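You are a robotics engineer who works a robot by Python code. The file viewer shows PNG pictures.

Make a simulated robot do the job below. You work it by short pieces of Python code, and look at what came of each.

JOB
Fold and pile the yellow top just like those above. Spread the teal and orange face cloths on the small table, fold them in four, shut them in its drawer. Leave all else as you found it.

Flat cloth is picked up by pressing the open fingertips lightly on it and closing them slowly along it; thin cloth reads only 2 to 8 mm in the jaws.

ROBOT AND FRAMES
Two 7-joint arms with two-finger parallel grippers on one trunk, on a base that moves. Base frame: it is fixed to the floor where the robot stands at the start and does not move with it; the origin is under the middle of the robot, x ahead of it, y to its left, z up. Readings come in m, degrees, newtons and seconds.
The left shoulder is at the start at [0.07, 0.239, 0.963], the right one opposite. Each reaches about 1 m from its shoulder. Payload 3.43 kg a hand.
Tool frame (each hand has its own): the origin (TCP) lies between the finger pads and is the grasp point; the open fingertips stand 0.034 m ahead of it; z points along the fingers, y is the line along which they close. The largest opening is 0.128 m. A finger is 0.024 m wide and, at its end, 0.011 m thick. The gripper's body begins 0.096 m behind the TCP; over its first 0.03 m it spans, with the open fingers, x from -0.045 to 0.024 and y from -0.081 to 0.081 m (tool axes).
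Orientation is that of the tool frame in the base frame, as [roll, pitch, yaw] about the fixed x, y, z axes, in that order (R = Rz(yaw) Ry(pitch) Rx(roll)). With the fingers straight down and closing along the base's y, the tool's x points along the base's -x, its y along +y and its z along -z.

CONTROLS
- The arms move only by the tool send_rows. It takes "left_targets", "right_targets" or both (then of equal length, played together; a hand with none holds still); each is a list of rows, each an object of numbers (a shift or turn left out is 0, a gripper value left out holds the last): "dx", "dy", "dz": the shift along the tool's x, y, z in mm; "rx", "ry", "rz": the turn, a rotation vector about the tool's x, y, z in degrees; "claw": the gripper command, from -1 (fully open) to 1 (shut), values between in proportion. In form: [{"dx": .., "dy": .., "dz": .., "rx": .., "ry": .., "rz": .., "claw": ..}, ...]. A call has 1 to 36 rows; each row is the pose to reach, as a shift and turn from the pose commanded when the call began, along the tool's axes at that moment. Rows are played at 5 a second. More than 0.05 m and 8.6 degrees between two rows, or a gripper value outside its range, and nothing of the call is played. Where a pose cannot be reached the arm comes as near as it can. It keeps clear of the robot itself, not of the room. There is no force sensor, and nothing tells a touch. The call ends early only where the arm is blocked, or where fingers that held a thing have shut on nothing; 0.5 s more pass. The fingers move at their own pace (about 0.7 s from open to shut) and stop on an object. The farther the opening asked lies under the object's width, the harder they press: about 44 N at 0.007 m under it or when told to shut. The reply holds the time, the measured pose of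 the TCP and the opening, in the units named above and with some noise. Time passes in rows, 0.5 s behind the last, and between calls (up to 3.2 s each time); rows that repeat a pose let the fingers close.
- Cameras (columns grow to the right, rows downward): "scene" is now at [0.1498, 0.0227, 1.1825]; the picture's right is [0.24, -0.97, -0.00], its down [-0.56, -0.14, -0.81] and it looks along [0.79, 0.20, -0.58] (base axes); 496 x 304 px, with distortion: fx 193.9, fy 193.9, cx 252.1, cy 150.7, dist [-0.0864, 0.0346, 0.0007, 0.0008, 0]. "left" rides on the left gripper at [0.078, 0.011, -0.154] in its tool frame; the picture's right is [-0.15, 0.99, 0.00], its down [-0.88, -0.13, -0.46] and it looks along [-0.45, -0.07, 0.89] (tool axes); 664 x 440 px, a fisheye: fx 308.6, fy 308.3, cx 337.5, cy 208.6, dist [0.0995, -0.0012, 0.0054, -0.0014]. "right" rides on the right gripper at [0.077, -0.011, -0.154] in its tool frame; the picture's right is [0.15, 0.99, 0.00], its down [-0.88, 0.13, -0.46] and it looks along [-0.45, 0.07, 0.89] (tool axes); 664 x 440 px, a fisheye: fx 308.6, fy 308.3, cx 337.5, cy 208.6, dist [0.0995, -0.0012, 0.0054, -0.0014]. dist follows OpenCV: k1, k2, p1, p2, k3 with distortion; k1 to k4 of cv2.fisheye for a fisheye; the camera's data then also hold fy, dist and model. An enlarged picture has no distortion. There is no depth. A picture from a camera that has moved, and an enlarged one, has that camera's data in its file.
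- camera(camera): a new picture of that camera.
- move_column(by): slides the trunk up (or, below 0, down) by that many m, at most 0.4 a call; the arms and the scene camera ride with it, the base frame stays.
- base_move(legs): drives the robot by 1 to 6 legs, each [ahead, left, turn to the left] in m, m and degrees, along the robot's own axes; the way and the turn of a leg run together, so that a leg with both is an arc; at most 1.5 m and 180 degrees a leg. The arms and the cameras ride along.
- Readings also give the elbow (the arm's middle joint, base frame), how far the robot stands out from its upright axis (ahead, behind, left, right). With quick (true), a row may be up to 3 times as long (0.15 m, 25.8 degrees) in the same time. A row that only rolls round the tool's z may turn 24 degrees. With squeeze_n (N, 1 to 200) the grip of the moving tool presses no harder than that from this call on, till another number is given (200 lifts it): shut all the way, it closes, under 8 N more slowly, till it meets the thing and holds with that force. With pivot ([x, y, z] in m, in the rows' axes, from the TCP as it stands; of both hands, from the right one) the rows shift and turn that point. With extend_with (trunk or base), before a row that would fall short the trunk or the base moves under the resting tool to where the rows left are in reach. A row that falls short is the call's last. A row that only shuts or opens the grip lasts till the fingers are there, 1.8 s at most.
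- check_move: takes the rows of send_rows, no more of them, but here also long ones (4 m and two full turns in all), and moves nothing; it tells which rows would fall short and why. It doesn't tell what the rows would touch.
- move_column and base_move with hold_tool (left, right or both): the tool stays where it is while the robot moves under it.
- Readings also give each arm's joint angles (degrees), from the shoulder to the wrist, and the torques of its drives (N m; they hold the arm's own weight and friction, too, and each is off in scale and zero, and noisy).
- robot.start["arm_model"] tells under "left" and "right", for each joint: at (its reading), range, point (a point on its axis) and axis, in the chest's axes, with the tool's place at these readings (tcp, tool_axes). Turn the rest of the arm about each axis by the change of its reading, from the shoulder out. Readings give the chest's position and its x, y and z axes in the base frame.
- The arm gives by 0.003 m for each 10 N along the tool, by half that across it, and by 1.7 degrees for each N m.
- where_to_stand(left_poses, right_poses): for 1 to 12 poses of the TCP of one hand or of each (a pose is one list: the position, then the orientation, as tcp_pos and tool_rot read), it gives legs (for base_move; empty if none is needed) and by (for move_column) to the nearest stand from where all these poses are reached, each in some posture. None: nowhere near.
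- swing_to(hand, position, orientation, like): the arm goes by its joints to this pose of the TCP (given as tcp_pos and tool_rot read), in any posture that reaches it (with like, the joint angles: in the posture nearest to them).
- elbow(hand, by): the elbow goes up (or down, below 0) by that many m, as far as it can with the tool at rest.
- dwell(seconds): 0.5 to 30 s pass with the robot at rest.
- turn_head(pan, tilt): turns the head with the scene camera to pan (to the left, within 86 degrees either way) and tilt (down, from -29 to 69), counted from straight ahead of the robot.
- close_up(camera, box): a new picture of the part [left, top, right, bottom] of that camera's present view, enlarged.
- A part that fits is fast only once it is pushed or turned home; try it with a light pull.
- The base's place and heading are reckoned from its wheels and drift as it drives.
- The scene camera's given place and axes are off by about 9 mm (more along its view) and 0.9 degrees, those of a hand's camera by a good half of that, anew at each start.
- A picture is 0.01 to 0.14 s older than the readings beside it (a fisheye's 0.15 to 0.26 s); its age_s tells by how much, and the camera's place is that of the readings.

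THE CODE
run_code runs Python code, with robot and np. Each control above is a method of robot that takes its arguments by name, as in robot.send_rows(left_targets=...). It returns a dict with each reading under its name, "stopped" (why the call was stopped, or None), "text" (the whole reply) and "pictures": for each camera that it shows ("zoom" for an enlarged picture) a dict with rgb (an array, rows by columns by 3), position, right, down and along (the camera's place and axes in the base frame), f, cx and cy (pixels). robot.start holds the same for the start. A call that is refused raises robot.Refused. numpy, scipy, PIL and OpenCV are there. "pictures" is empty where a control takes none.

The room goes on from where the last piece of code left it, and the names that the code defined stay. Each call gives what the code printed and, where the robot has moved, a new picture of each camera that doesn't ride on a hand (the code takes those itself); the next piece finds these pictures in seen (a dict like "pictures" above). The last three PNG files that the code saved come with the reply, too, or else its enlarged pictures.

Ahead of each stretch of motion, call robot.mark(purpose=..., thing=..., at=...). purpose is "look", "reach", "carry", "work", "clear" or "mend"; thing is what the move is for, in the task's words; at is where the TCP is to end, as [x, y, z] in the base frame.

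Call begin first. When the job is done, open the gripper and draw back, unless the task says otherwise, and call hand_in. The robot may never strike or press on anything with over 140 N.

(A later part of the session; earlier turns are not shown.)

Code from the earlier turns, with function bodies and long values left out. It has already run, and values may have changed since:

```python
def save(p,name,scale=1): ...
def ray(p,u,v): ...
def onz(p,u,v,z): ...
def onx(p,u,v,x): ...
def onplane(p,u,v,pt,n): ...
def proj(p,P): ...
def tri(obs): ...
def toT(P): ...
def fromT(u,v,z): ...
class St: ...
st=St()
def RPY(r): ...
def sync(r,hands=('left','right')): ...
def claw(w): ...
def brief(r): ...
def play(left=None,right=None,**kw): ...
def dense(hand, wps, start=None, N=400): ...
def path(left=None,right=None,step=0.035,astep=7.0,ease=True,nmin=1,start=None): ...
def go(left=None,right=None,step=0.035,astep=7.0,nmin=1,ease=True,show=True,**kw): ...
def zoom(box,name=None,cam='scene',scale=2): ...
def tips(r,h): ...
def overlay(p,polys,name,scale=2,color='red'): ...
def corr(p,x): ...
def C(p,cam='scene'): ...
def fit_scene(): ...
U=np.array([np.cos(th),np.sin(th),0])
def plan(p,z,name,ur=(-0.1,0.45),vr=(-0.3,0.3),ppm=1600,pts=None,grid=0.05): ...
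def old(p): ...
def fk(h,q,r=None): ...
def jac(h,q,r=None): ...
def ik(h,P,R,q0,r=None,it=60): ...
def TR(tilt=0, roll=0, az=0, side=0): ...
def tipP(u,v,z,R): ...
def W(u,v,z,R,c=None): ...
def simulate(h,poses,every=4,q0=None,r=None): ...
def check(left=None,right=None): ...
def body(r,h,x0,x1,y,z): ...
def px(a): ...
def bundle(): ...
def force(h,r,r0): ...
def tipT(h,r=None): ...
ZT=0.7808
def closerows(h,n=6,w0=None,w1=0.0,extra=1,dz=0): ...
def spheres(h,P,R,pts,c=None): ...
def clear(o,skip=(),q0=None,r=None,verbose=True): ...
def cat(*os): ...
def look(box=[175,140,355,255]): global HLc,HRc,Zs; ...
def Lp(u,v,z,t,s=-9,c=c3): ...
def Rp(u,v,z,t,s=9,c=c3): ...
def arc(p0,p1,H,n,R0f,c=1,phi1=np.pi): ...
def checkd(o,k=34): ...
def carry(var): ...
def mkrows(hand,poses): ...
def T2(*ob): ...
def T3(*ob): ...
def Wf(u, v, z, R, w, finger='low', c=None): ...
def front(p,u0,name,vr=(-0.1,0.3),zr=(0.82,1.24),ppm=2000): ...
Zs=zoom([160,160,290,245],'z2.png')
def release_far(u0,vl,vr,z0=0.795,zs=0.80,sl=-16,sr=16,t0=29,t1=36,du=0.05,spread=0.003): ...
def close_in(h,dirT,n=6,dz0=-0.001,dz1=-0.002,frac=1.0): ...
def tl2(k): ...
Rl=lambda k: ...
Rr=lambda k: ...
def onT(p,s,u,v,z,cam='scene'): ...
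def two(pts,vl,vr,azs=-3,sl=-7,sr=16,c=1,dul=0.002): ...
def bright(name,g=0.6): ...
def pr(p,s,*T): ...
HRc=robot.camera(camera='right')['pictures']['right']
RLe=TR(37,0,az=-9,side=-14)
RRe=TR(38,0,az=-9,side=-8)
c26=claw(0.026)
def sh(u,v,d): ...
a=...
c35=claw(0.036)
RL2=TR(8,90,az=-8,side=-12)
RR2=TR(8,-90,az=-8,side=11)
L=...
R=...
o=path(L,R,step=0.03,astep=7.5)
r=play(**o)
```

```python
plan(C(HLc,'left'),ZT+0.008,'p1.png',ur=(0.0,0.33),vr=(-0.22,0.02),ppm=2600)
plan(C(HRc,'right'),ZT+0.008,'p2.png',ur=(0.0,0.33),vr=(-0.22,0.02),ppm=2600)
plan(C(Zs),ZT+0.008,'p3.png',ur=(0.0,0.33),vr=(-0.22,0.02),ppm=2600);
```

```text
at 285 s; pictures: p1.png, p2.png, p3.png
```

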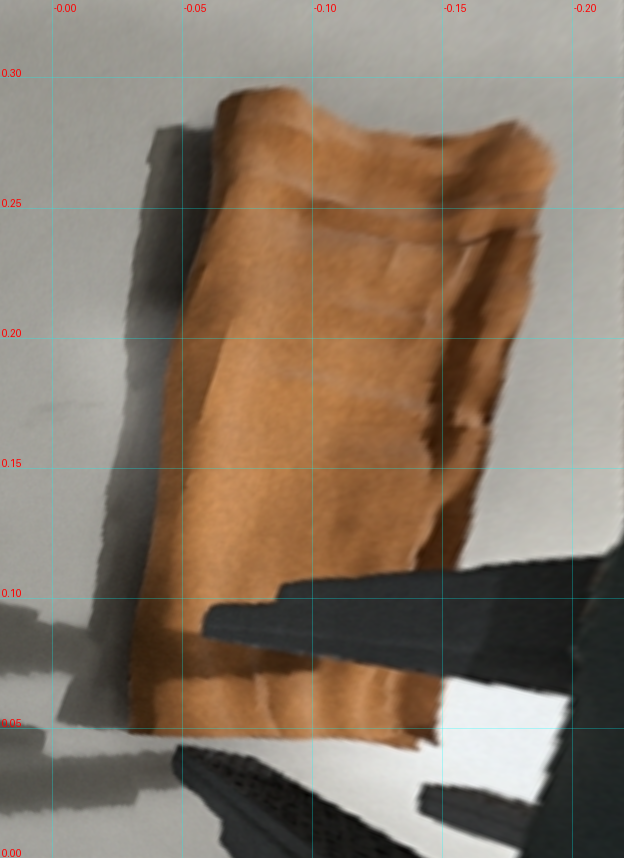

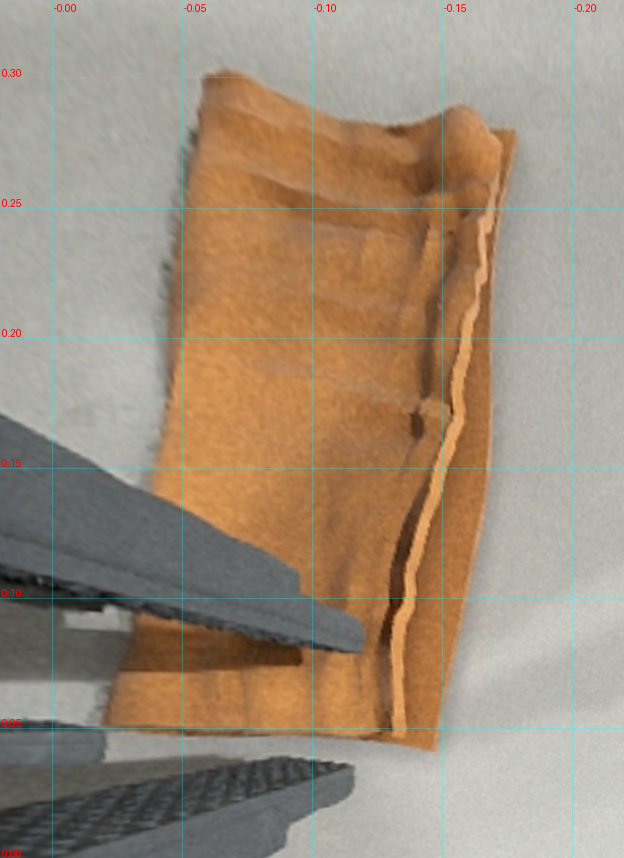

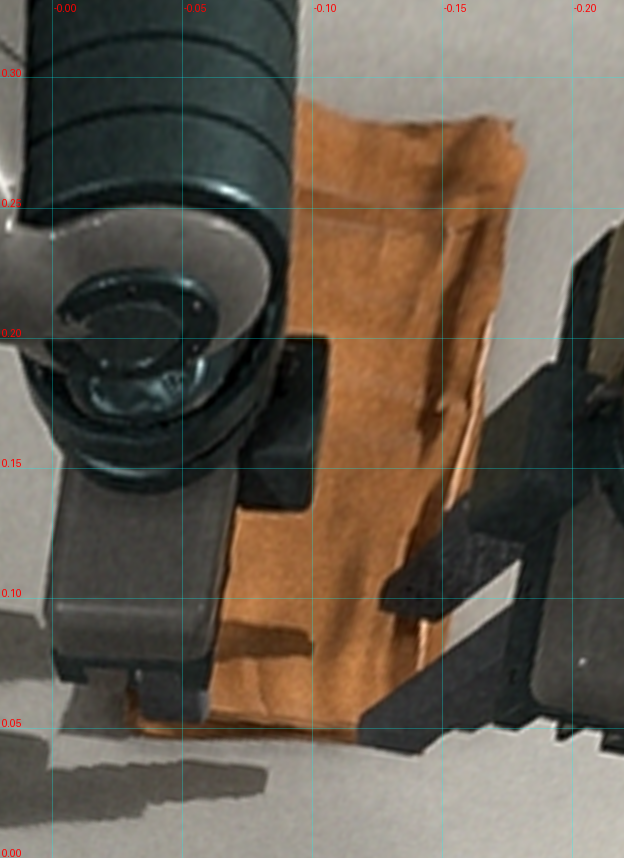

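```python
RL3=TR(8,90,az=-4,side=-12); RR3=TR(8,-90,az=-4,side=11)
w_=0.035
o=path([W(0.060,-0.047,0.803,RL3,claw(w_)),W(0.0585,-0.048,0.7864,RL3,claw(w_))],[W(0.055,-0.120,0.803,RR3,claw(w_)),W(0.0555,-0.119,0.7863,RR3,claw(w_))],step=0.014)
clear(o)
r0=st.last
robot.mark(purpose='reach',thing='orange face cloth, near edge',at=[float(x) for x in o['right'][-1][0]])
r=play(**o); brief(r)
for h in o: print(h,tipT(h),force(h,r,r0))
zl=zoom([260,105,430,275],'p1.png',cam='left',scale=1.2); bright('p1.png',0.7)
zr=zoom([255,90,425,260],'p2.png',cam='right',scale=1.2)
```

```text
left joint margins [103.  28.  48.  52. 104.  46. 165.] end [ 64.   5. -99.  89.  57. -67.  -4.]
right joint margins [ 98.  68.  92.  28. 112.  32. 140.] end [ 32.  45. -55. 112.  50. -80. -32.]
{('arms',): (0.024, 'body', 'body', 4)}
t 286.3 stopped None
 left T[ 0.0545 -0.0409  0.8198] rot[171.9  11.8  89.8] w 0.0350 elbowT [-0.0132  0.3403  1.121 ] q[ 64.1   4.7 -98.3  90.   56.4 -67.9  -3.8]
 right T[ 0.0503 -0.1256  0.8201] rot[-172.    10.7  -87.3] w 0.0347 elbowT [-0.2029 -0.4272  1.051 ] q[ 32.5  45.  -55.3 113.1  50.1 -80.4 -31.5]
left [ 0.0586 -0.0482  0.7869] [ 1.4289 -0.7206  0.2467]
right [ 0.0554 -0.1196  0.787 ] [-0.0097 -0.9582  2.2703]
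at 286 s; pictures: scene, p1.png, p2.png
```

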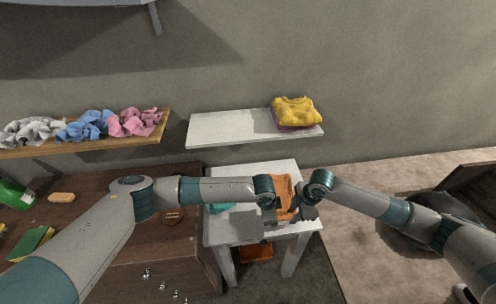

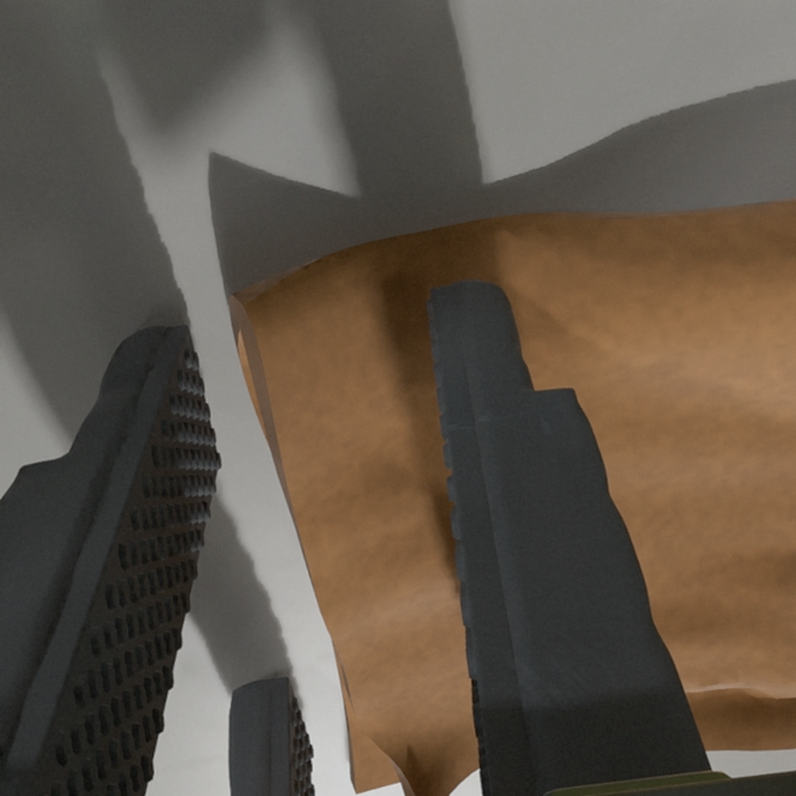

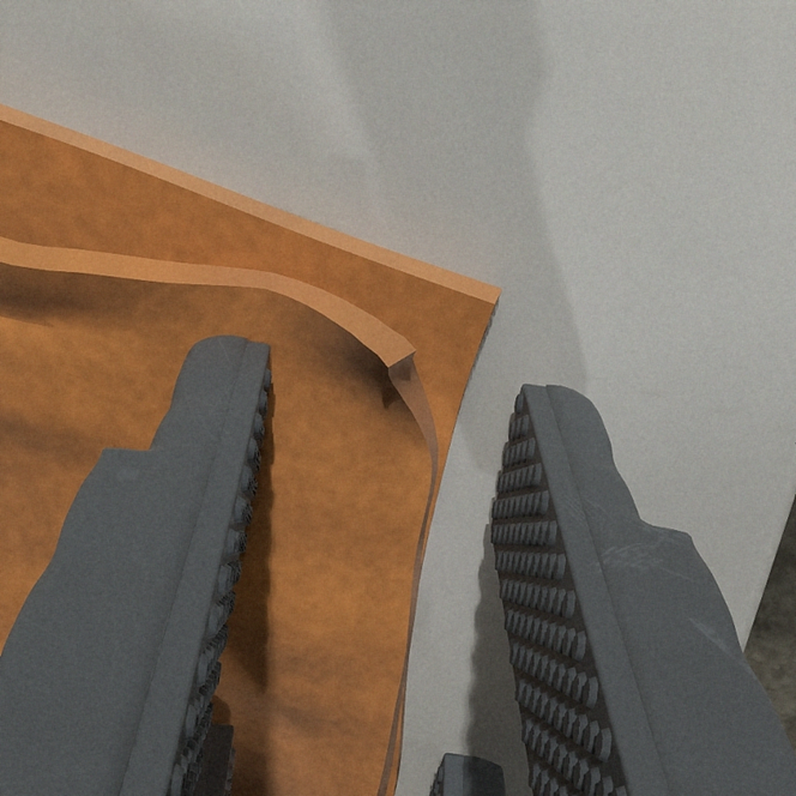

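```python
dd=(np.cos(np.radians(-4)),np.sin(np.radians(-4)))
r=play(left=close_in('left',dd,dz0=-0.0016,dz1=-0.0024,frac=0.85),right=close_in('right',dd,dz0=-0.0012,dz1=-0.002,frac=0.85)); brief(r)
for h in o: print(h,tipT(h),force(h,r,r0))
look([185,152,345,252])
zl=zoom([260,105,430,275],'z1.png',cam='left',scale=1.2); bright('z1.png',0.7)
zr=zoom([255,90,425,260],'z2.png',cam='right',scale=1.2)
plan(C(HRc,'right'),ZT+0.008,'z3.png',ur=(0.0,0.33),vr=(-0.22,0.02),ppm=2600);
```

```text
t 287.8 stopped None
 left T[ 0.068  -0.0423  0.8197] rot[171.9  11.9  89.9] w 0.0056 elbowT [-0.0126  0.3362  1.122 ] q[ 64.3   4.2 -97.7  87.   57.8 -67.   -6.3]
 right T[ 0.0634 -0.1251  0.8221] rot[-171.9   11.   -86.8] w 0.0070 elbowT [-0.1955 -0.4229  1.052 ] q[ 33.7  44.2 -55.1 110.7  51.4 -79.9 -33.6]
left [ 0.0721 -0.0497  0.7868] [-1.2711 -0.4127  5.9908]
right [ 0.0685 -0.1189  0.7891] [-3.1123  0.5546  9.026 ]
at 288 s; pictures: scene, z1.png, z2.png, z3.png
```

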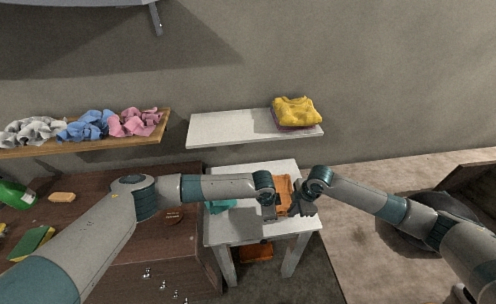

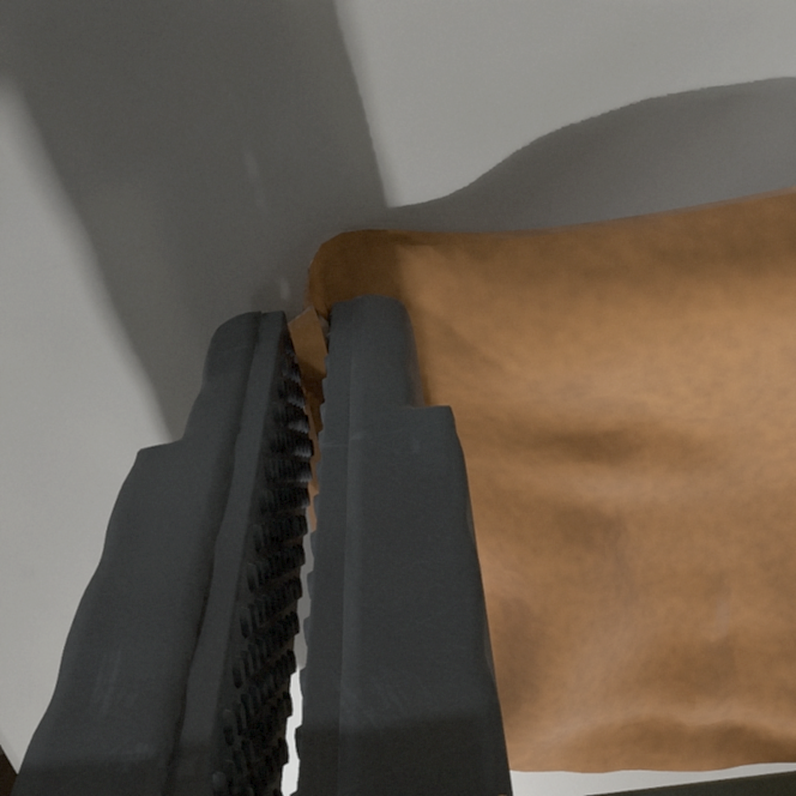

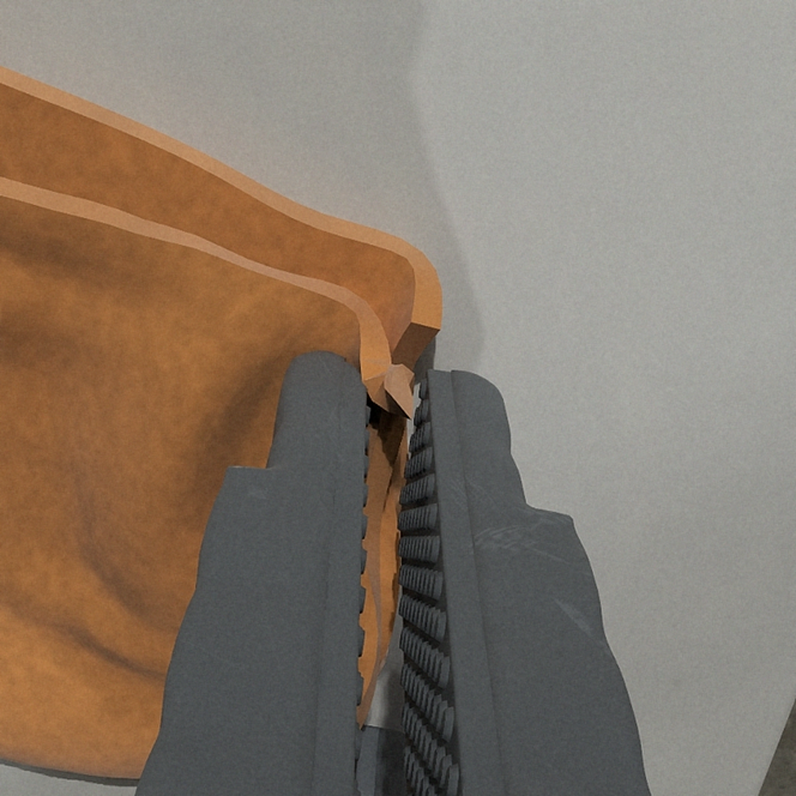

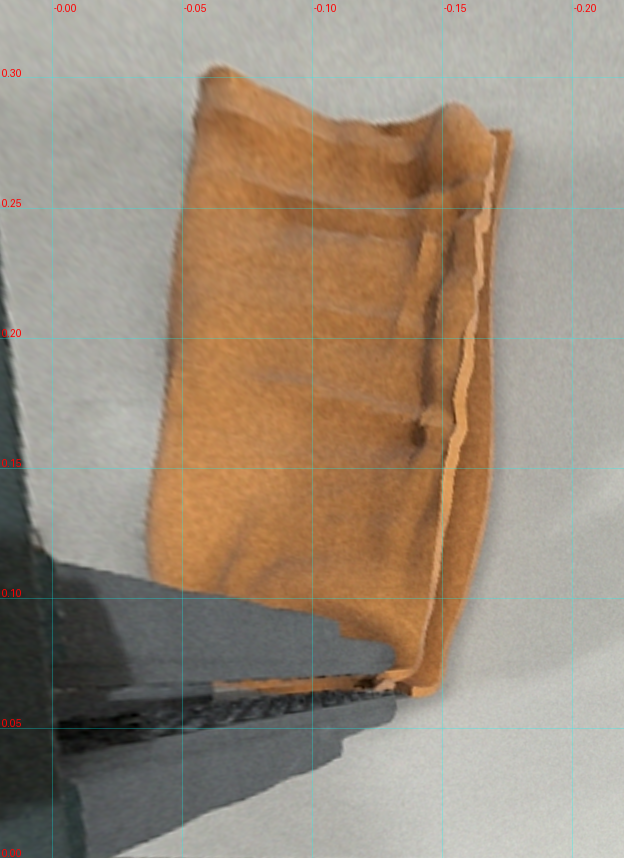

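```python
L,R=two([(0.058,0.806,2,0.0),(0.025,0.835,-10,0.002),(-0.002,0.848,-18,0.004)],-0.0497,-0.119,azs=-3,sl=-12,sr=11,dul=0.002)
o=path(L,R,step=0.022); clear(o); checkd(o)
robot.mark(purpose='work',thing='orange face cloth, second fold',at=[float(x) for x in o['right'][-1][0]])
r=play(**o); brief(r)
look([185,152,345,252])
```

```text
left joint margins [104.  26.  50.  58.  77.  36. 157.] end [ 66.   3. -90.  82.  87. -79. -15.]
right joint margins [101.  65.  92.  35.  86.  16. 137.] end [ 41.  42. -54. 106.  78. -99. -32.]
{('left', 'shelf'): (0.049, 'wrist', 5), ('right', 'shelf'): (0.058, 'wrist', 5), ('arms',): (0.022, 'body', 'body', 1)}
every row is in reach
t 289.5 stopped None
 left T[ 0.0108 -0.0394  0.8803] rot[-161.8   11.6   96.3] w 0.0039 elbowT [-0.0058  0.3335  1.138 ] q[ 65.7   3.8 -89.6  84.   86.  -78.3 -13.3]
 right T[ 0.0057 -0.1221  0.8812] rot[161.6  10.3 -91.2] w 0.0050 elbowT [-0.1605 -0.4142  1.074 ] q[ 40.6  42.7 -53.5 107.6  78.  -98.9 -30.6]
at 290 s; pictures: scene, z3.png, z1.png, z2.png
```

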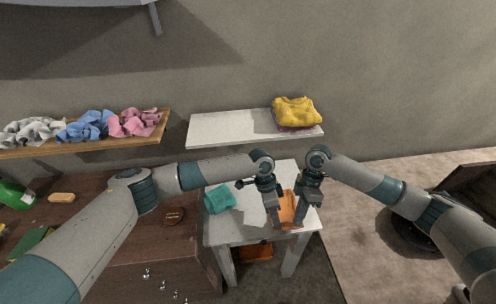

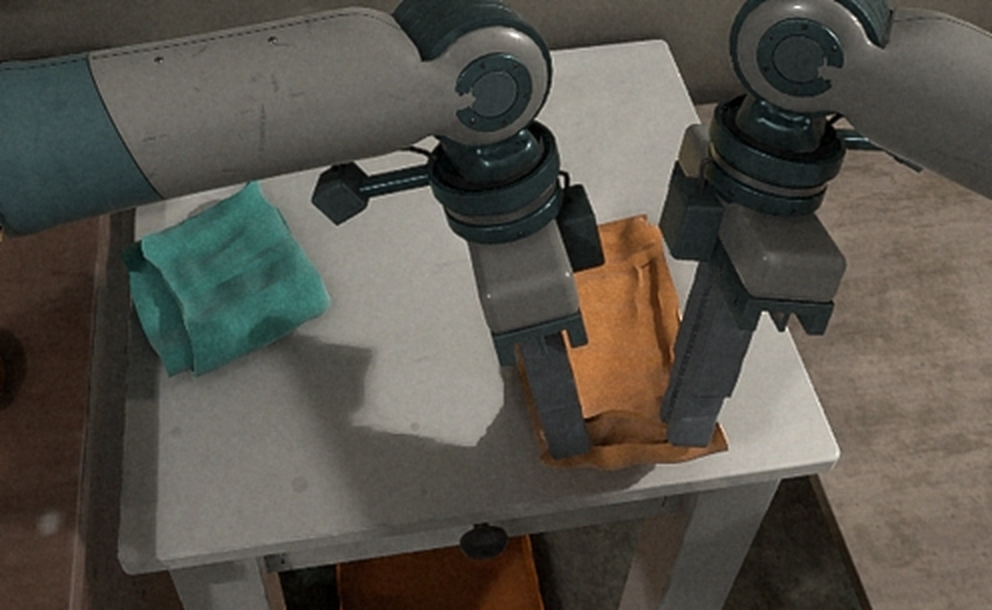

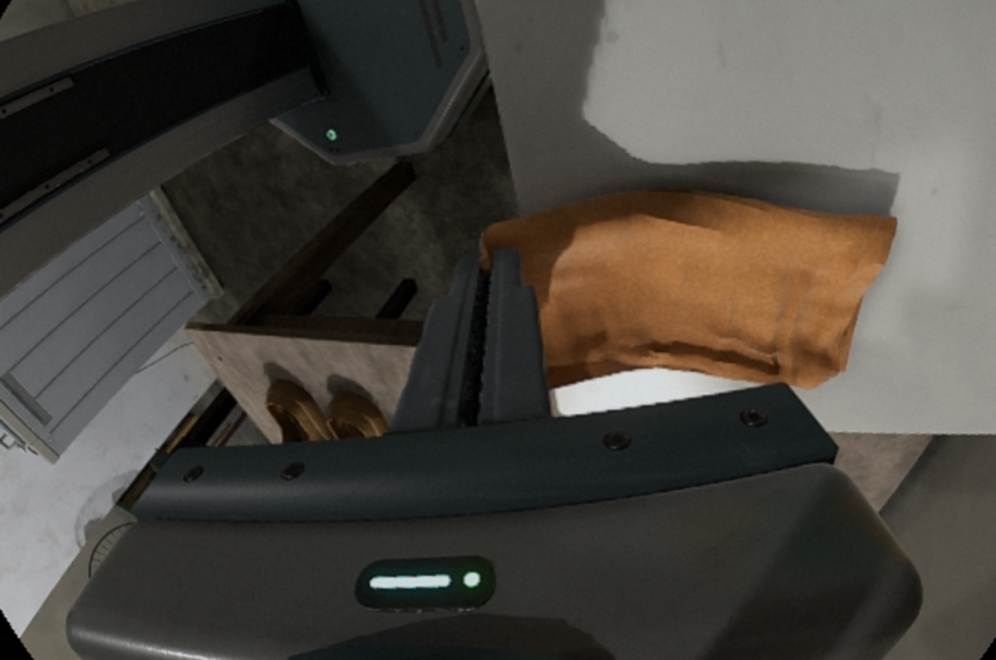

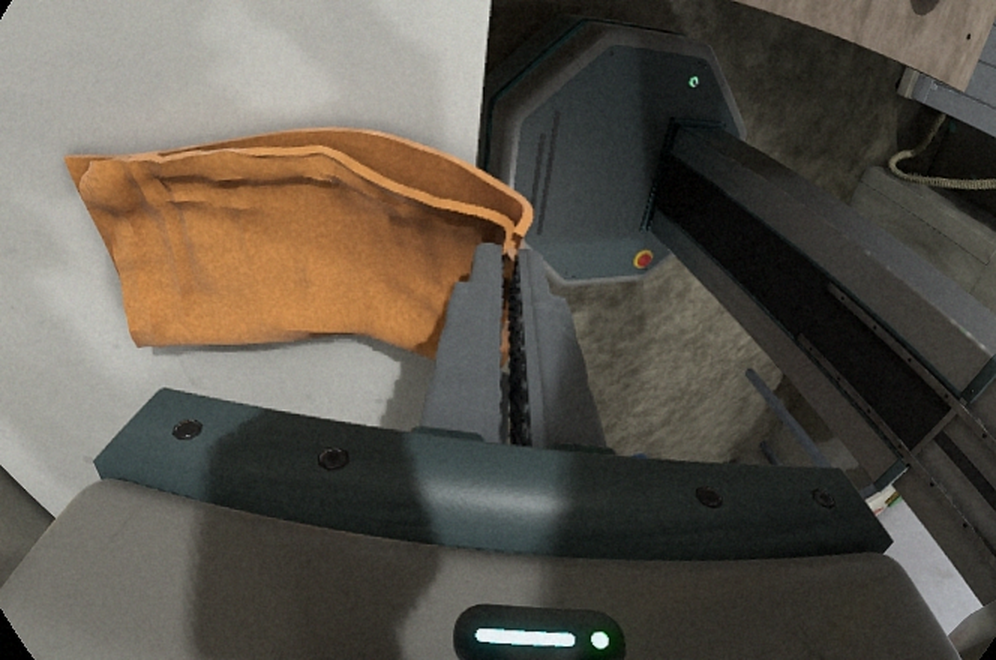

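```python
print('far edge L cam',onT(HLc,1.5,896,218,0.795,'left'),onT(HLc,1.5,845,368,0.79,'left'))
print('far edge R cam',onT(HRc,1.5,65,157,0.785,'right'),onT(HRc,1.5,137,346,0.79,'right'),onT(HRc,1.5,115,255,0.787,'right'))
print('fold corner',T3((C(HLc,'left'),1.5,896,218),(C(HRc,'right'),1.5,137,346)))
print('bend R',onT(HRc,1.5,350,340,0.787,'right'),onT(HRc,1.5,340,128,0.785,'right'),'bend L',onT(HLc,1.5,660,191,0.787,'left'))
plan(C(HRc,'right'),ZT+0.008,'p1.png',ur=(-0.02,0.28),vr=(-0.22,0.02),ppm=2600);
plan(C(HLc,'left'),ZT+0.008,'p2.png',ur=(-0.02,0.28),vr=(-0.22,0.02),ppm=2600);
```

```text
far edge L cam [ 0.19   -0.0462  0.795 ] [ 0.1917 -0.1549  0.79  ]
far edge R cam [ 0.1946 -0.1616  0.785 ] [ 0.196  -0.0473  0.79  ] [ 0.1863 -0.1071  0.787 ]
fold corner (array([ 0.1936, -0.0487,  0.7911]), [0.0014, 0.0014])
bend R [ 0.068  -0.0314  0.787 ] [ 0.0607 -0.161   0.785 ] bend L [ 0.072  -0.0365  0.787 ]
at 290 s; pictures: p1.png, p2.png
```

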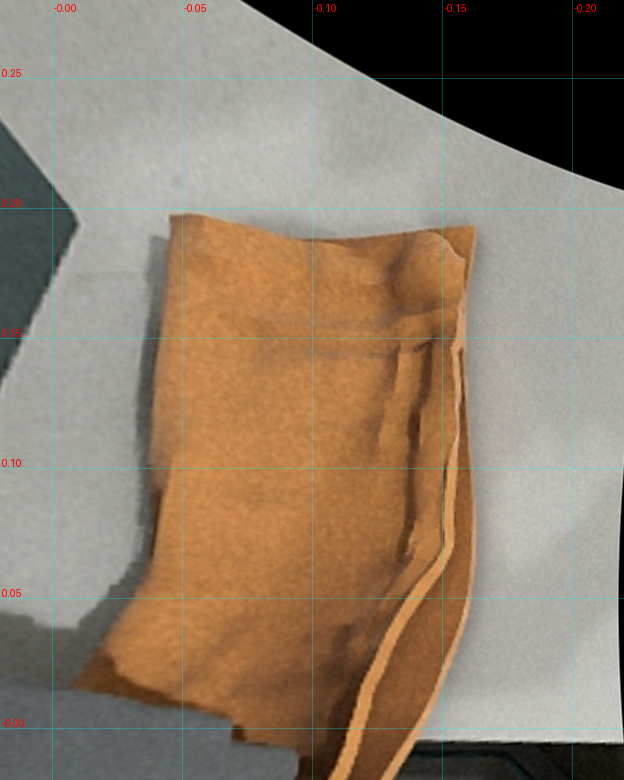

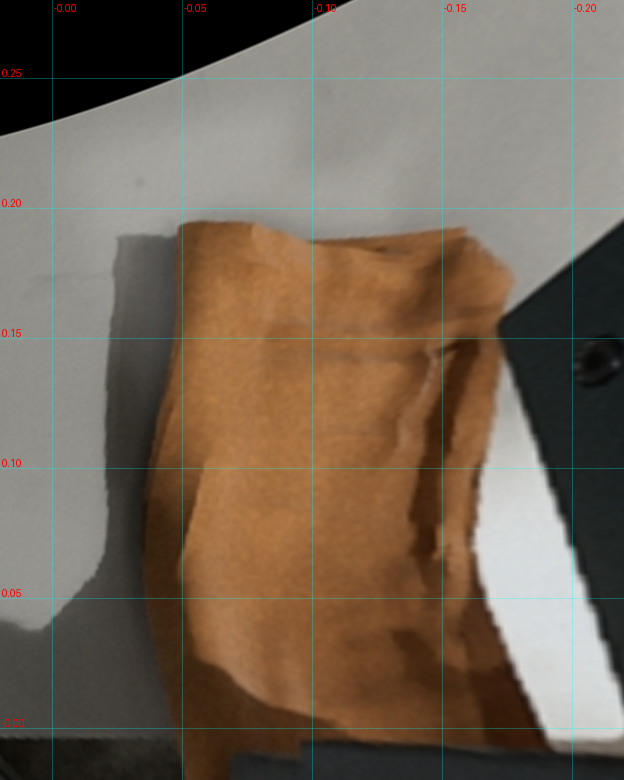

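```python
L,R=two([(0.025,0.864,-16,0.002),(0.07,0.873,-7,-0.003),(0.118,0.859,4,-0.010),(0.152,0.831,11,-0.016),(0.167,0.807,14,-0.018)],-0.0497,-0.119,azs=-2,sl=-12,sr=11,dul=0.001)
o=path(L,R,step=0.02); clear(o); checkd(o)
robot.mark(purpose='work',thing='orange face cloth, second fold',at=[float(x) for x in o['right'][-1][0]])
r=play(**o); brief(r)
look([185,152,345,252])
zl=zoom([170,90,400,320],'z1.png',cam='left',scale=1.3); bright('z1.png',0.8)
zr=zoom([270,90,500,320],'z2.png',cam='right',scale=1.3)
```

```text
left joint margins [ 99.  22.  51.  61.  78.  36. 157.] end [ 67.  -1. -96.  73.  59. -63. -14.]
right joint margins [106.  64.  93.  38.  86.  15. 128.] end [ 40.  41. -54.  99.  52. -76. -44.]
{('left', 'shelf'): (0.027, 'wrist', 9), ('right', 'shelf'): (0.033, 'body', 5), ('arms',): (0.022, 'body', 'body', 0)}
every row is in reach
t 292.7 stopped None
 left T[ 0.1601 -0.0607  0.8401] rot[166.   11.6  90.4] w 0.0039 elbowT [-0.0017  0.303   1.148 ] q[ 67.9  -0.3 -96.7  73.5  59.1 -62.9 -13.2]
 right T[ 0.1573 -0.1432  0.8408] rot[-165.7   10.6  -83.8] w 0.0050 elbowT [-0.1598 -0.4062  1.066 ] q[ 39.9  41.5 -53.9  99.6  52.  -76.  -43.6]
at 293 s; pictures: scene, z3.png, z1.png, z2.png
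```

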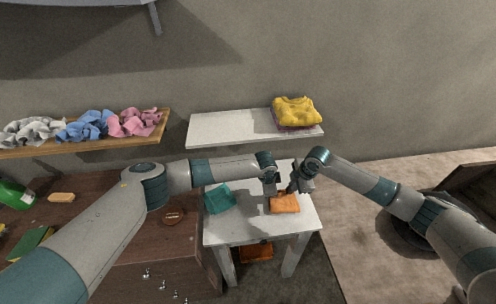

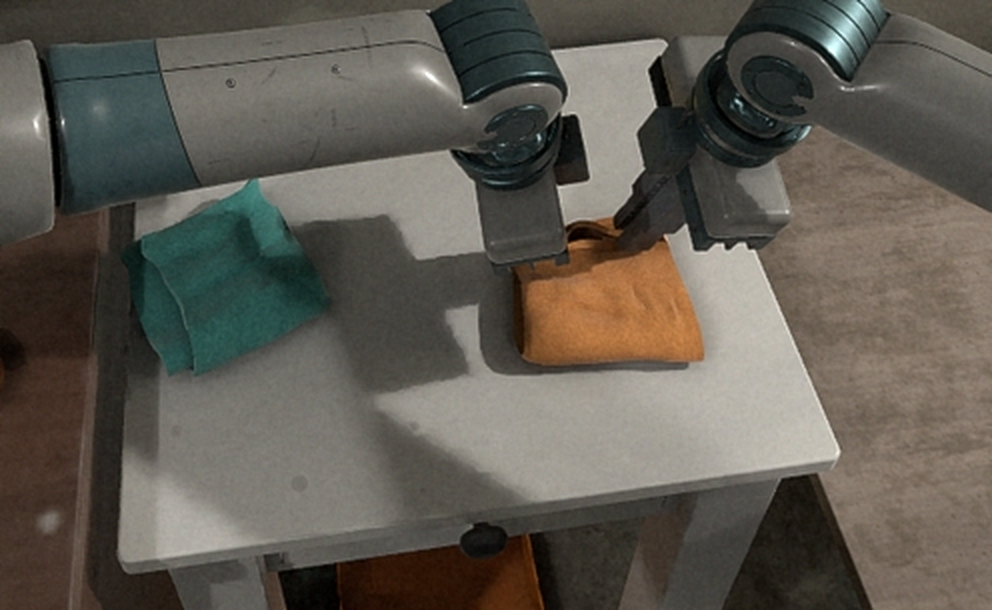

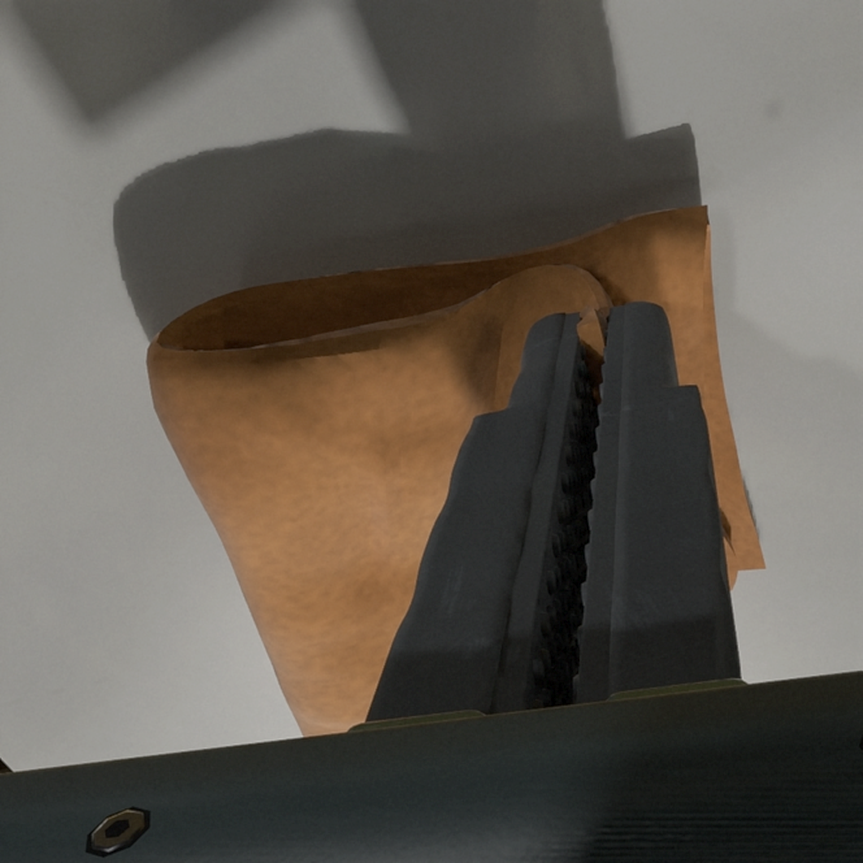

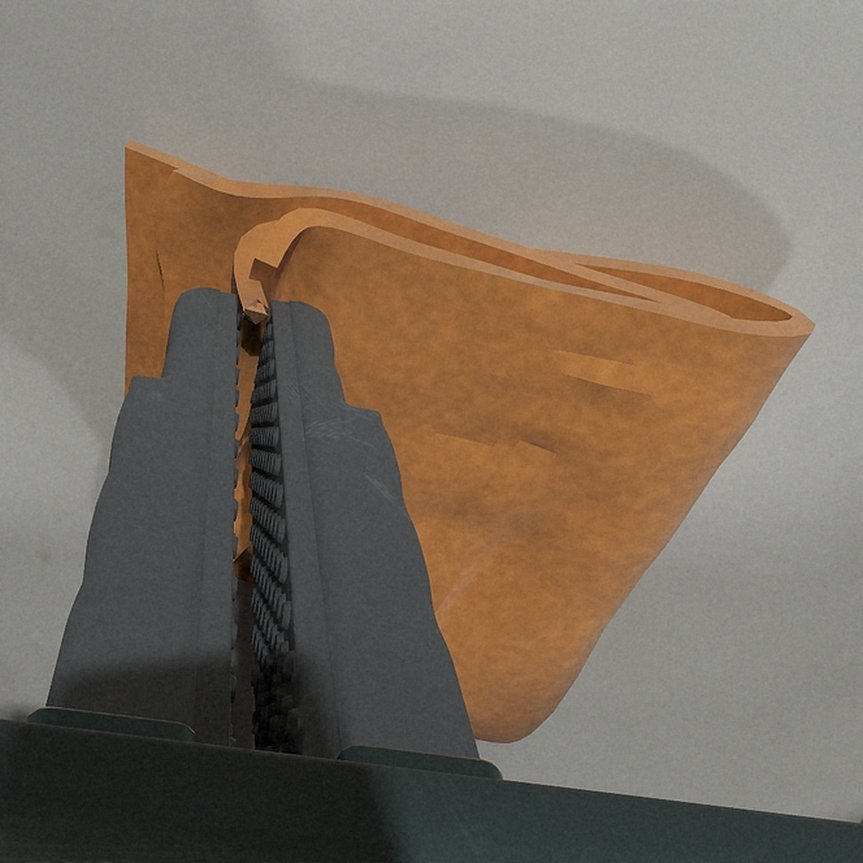

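```python
def cam_at(p,h,posT,rpy):
    P0=np.array(st.last[h+'_tcp_pos']);R0=RPY(st.last[h+'_tool_rot']);P1=fromT(*posT);R1=RPY(rpy);D=R1*R0.inv()
    q=dict(p); q['position']=P1+D.apply(np.array(p['position'])-P0)
    for k in('right','down','along'): q[k]=D.apply(np.array(p[k]))
    return q
cR=cam_at(C(HRc,'right'),'right',(0.0461,-0.1144,0.8278),[-172.2,37.9,176.3])
cL=cam_at(C(HLc,'left'),'left',(0.0383,-0.0295,0.8175),[173.7,35.7,-174.5])
cL2=cam_at(C(HLc,'left'),'left',(0.0413,0.1693,0.8288),[172.1,37.5,-174.3])
print('head',T3((cR,1.5,803,46),(cL,1.5,504,58),(cL2,1.5,135,130)),T3((cR,1.5,803,46),(cL,1.5,504,58),(cL2,1.5,135,130),(C(Zs),2,485,540)))
print('stem base',T3((cR,1.5,786,86),(cL,1.5,507,94),(cL2,1.5,158,157)))
o_,d1=ray(cL,471/1.5,58/1.5);_,d2=ray(cL,538/1.5,58/1.5); K=T3((cR,1.5,803,46),(cL,1.5,504,58),(cL2,1.5,135,130))[0]
print('dia',np.linalg.norm(d1-d2)*np.linalg.norm(fromT(*K)-o_))
print('drawer front corners',T3((cR,1.5,519,15),(cL,1.5,268,100)),T3((cL,1.5,692,24),(cL2,1.5,391,48)))
zk=zoom([215,225,295,275],'p1.png',scale=2); bright('p1.png',0.7)
```

```text
head (array([0.0103, 0.    , 0.6956]), [0.0012, 0.0013, 0.0012]) (array([ 0.0102, -0.0003,  0.6958]), [0.0013, 0.0011, 0.0014, 0.0008])
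stem base (array([ 0.0332, -0.0002,  0.6947]), [0.0006, 0.001, 0.0009])
dia 0.03291679015414391
drawer front corners (array([ 0.032 , -0.141 ,  0.6484]), [0.0012, 0.0012]) (array([0.0438, 0.1403, 0.6257]), [0.0029, 0.0029])
at 293 s; pictures: p1.png
```

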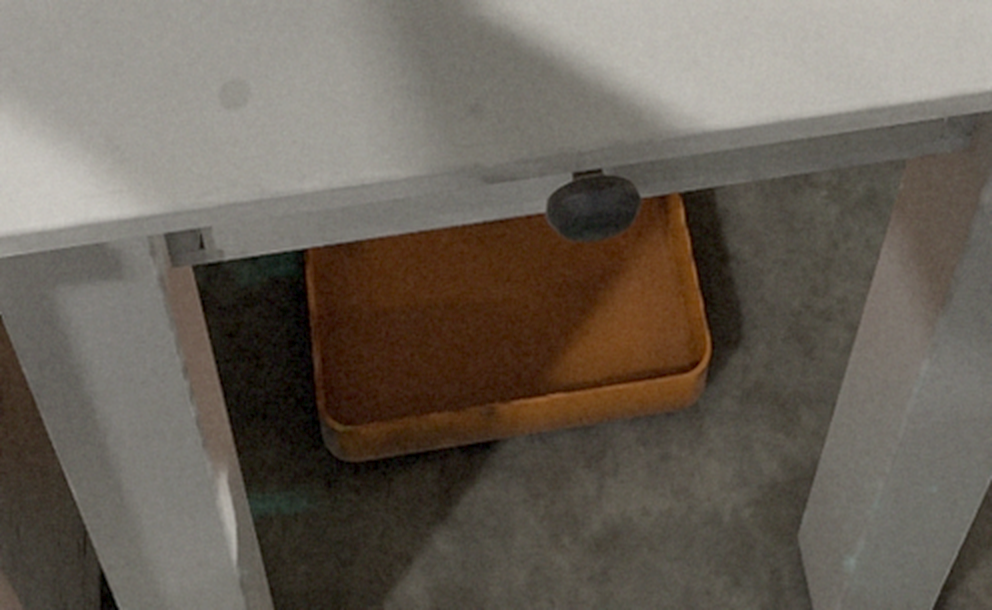

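```python
RLe=TR(15,90,az=-2,side=-12); RRe=TR(15,-90,az=-2,side=11)
seq=[(0.003,0.8055,1,0),(0.009,0.8075,c26,1),(0.015,0.809,c26,2),(0.022,0.8095,c26,4),(0.029,0.8095,c26,6)]
a={'left':[W(0.168+d,-0.0677,z,TR(15+dt,90,az=-2,side=-12),c) for d,z,c,dt in seq],'right':[W(0.166+d,-0.137,z+0.0005,TR(15+dt,-90,az=-2,side=11),c) for d,z,c,dt in seq]}
c55=claw(0.055)
Rk=TR(42,0,az=0)
b=path([W(0.203,-0.066,0.826,TR(25,90,az=-2,side=-12),c26),W(0.175,-0.04,0.856,TR(24,90,side=-13),c26),W(0.13,0.02,0.875,TR(14,90,side=-14),c35),W(0.10,0.05,0.875,TR(8,90,side=-14),c35)],
       [W(0.201,-0.139,0.827,TR(25,-90,az=-2,side=11),c26),W(0.13,-0.135,0.858,TR(26,-70,side=9),c26),W(-0.04,-0.06,0.815,TR(32,-25,side=3),c55),W(-0.035,0.0,0.735,Rk,c55)],step=0.035,astep=7.5,start={h:a[h][-1] for h in a})
k1=path(None,[W(0.0155,0,0.689,Rk,c55)],step=0.02,start={'right':b['right'][-1]})
k2=path(None,[W(-0.10,0,0.689,TR(32,0),1),W(-0.21,0,0.688,TR(15,0),1)],step=0.025,start={'right':k1['right'][-1]})
o=cat(a,b); clear(o); checkd(o)
o2={'right':o['right']+k1['right']+k2['right']}; clear(o2); checkd(o2)
```

```text
left joint margins [ 98.  22.  48.  42.  99.  46. 159.] end [ 72.  19. -95. 102.  65. -69.  -5.]
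right joint margins [ 58.  42.  93.   5. 113.  22. 119.] end [ -8.  19. -48. 121. -26. -75.  53.]
{('left', 'shelf'): (0.027, 'wrist', 2), ('right', 'shelf'): (0.033, 'wrist', 2), ('arms',): (0.022, 'body', 'body', 0)}
every row is in reach
right joint margins [ 49.  41.  93.   5. 113.  22. 117.] end [-17.  19. -48. 127. -12. -92.  50.]
{('right', 'shelf'): (0.033, 'wrist', 2), ('right', 'table'): (0.05, 'body', 24)}
every row is in reach
at 293 s; pictures: scene
```

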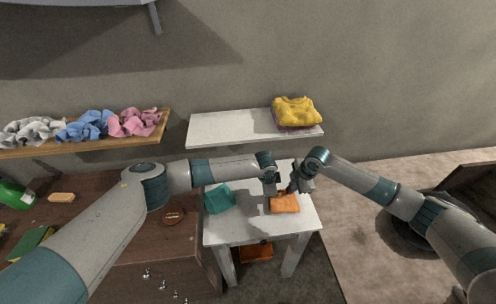

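```python
Rk=TR(40,0,az=0)
b=path([W(0.203,-0.066,0.826,TR(25,90,az=-2,side=-12),c26),W(0.18,-0.02,0.856,TR(24,90,az=3,side=-13),c26),W(0.14,0.10,0.865,TR(15,90,az=14,side=-12),c35),W(0.122,0.166,0.85,TR(9,90,az=21,side=-11),claw(0.045))],
       [W(0.201,-0.139,0.827,TR(25,-90,az=-2,side=11),c26),W(0.13,-0.135,0.858,TR(23,-70,side=9),c26),W(-0.038,-0.055,0.812,TR(24,-25,side=3),c55),W(-0.035,0.0,0.733,TR(37,0),c55)],step=0.035,astep=7.5,start={h:a[h][-1] for h in a})
clear(cat(a,b))
robot.mark(purpose='clear',thing='orange face cloth, folded',at=[float(x) for x in a['right'][-1][0]])
r=play(**a)
robot.mark(purpose='reach',thing='drawer knob of the small table',at=[float(x) for x in b['right'][-1][0]])
r=play(**b); brief(r)
look([185,152,345,252])
```

```text
left joint margins [ 99.  22.  48.  39. 106.  42. 159.] end [ 69.  29. -94. 105.  58. -72.  11.]
right joint margins [ 63.  44.  93.   8. 113.  15. 118.] end [ -3.  21. -51. 122. -19. -82.  54.]
{('left', 'shelf'): (0.027, 'wrist', 2), ('right', 'shelf'): (0.033, 'wrist', 2), ('arms',): (0.022, 'body', 'body', 0)}
t 298.9 stopped None
 left T[0.115  0.1702 0.8828] rot[170.8  10.8 114.7] w 0.0459 elbowT [-0.0345  0.5171  1.174 ] q[ 69.5  29.2 -94.2 105.8  57.4 -72.4  11.2]
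 right T[-0.0554 -0.0009  0.7603] rot[-179.7   37.  -174.3] w 0.0549 elbowT [-0.3933 -0.2744  0.904 ] q[ -2.9  21.  -50.7 121.9 -19.3 -81.7  54.5]
at 299 s; pictures: scene, z3.png, z1.png, z2.png
```

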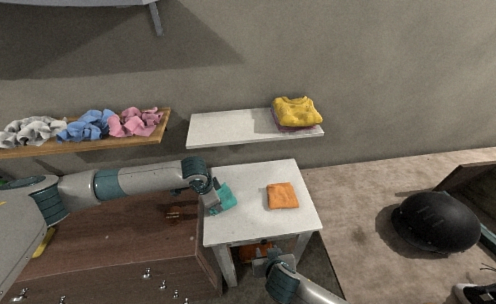

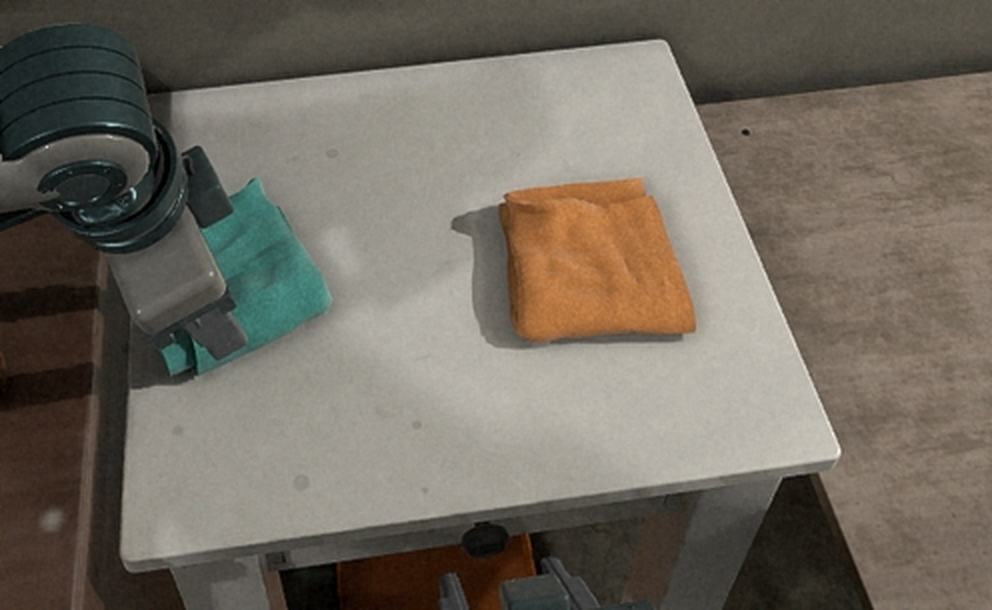

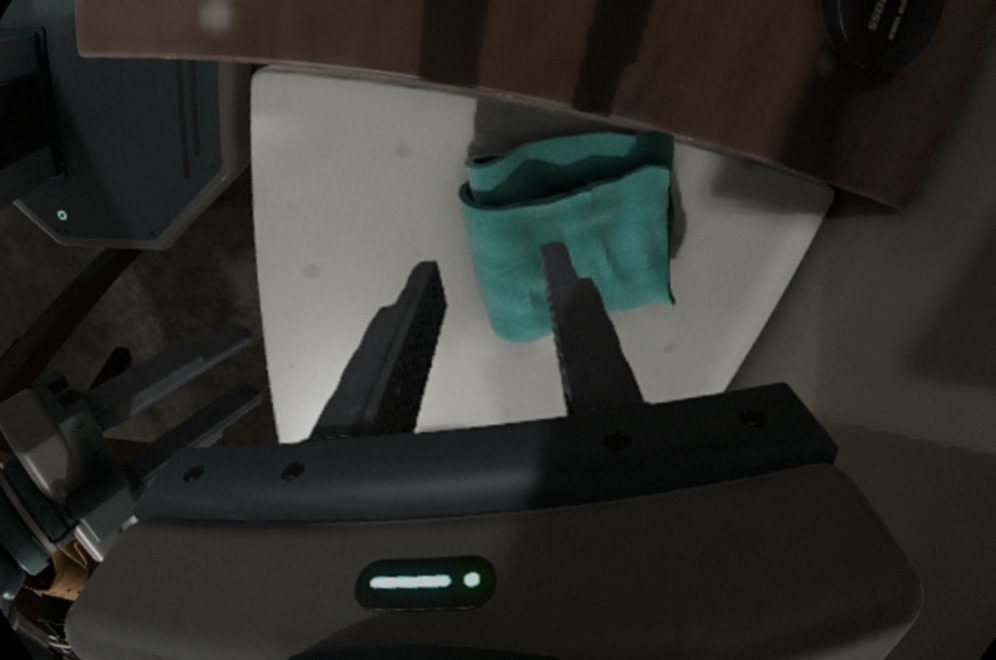

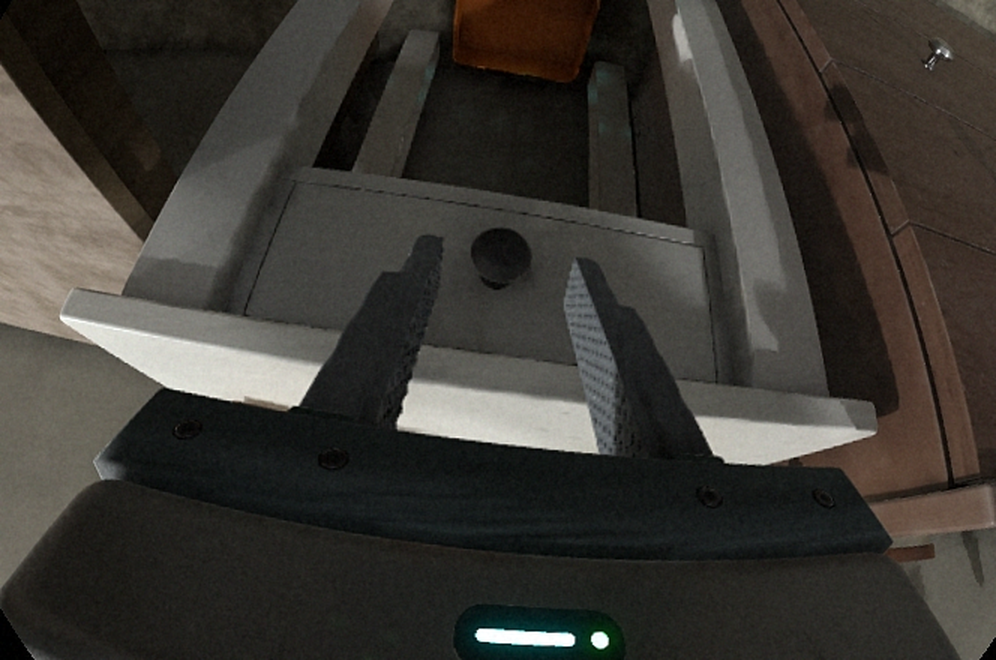

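```python
Zq=zoom([258,175,306,215],'p1.png',scale=3)
plan(C(Zq),ZT+0.014,'p2.png',ur=(0.05,0.27),vr=(-0.21,0.01),ppm=3500)
print('head',T3((C(HRc,'right'),1.5,501,254),(C(Zs),2,485,540)),T3((C(HRc,'right'),1.5,501,254),(cR,1.5,803,46),(cL,1.5,504,58)))
for x,y in [(297,181),(702,246)]:
    print(toT(onplane(C(HRc,'right'),x/1.5,y/1.5,fromT(0.033,0,0),U)) if False else '')
def onU(p,s,x,y,u):
    o_,d_=ray(p,(x+.5)/s-.5,(y+.5)/s-.5); t=(fromT(u,0,0)-o_)@U/(d_@U); return toT(o_+d_*t).round(4)
print([onU(C(HRc,'right'),1.5,x,y,0.033) for x,y in [(297,181),(702,246),(245,312),(717,380)]])
```

```text
head (array([ 0.0109, -0.0008,  0.693 ]), [0.0003, 0.0003]) (array([ 0.0095, -0.0005,  0.6951]), [0.0011, 0.0015, 0.0008])


[array([ 0.033 , -0.1433,  0.6426]), array([0.033 , 0.1389, 0.6443]), array([ 0.033 , -0.1432,  0.7419]), array([0.033 , 0.1393, 0.7427])]
at 299 s; pictures: p1.png, p2.png
```

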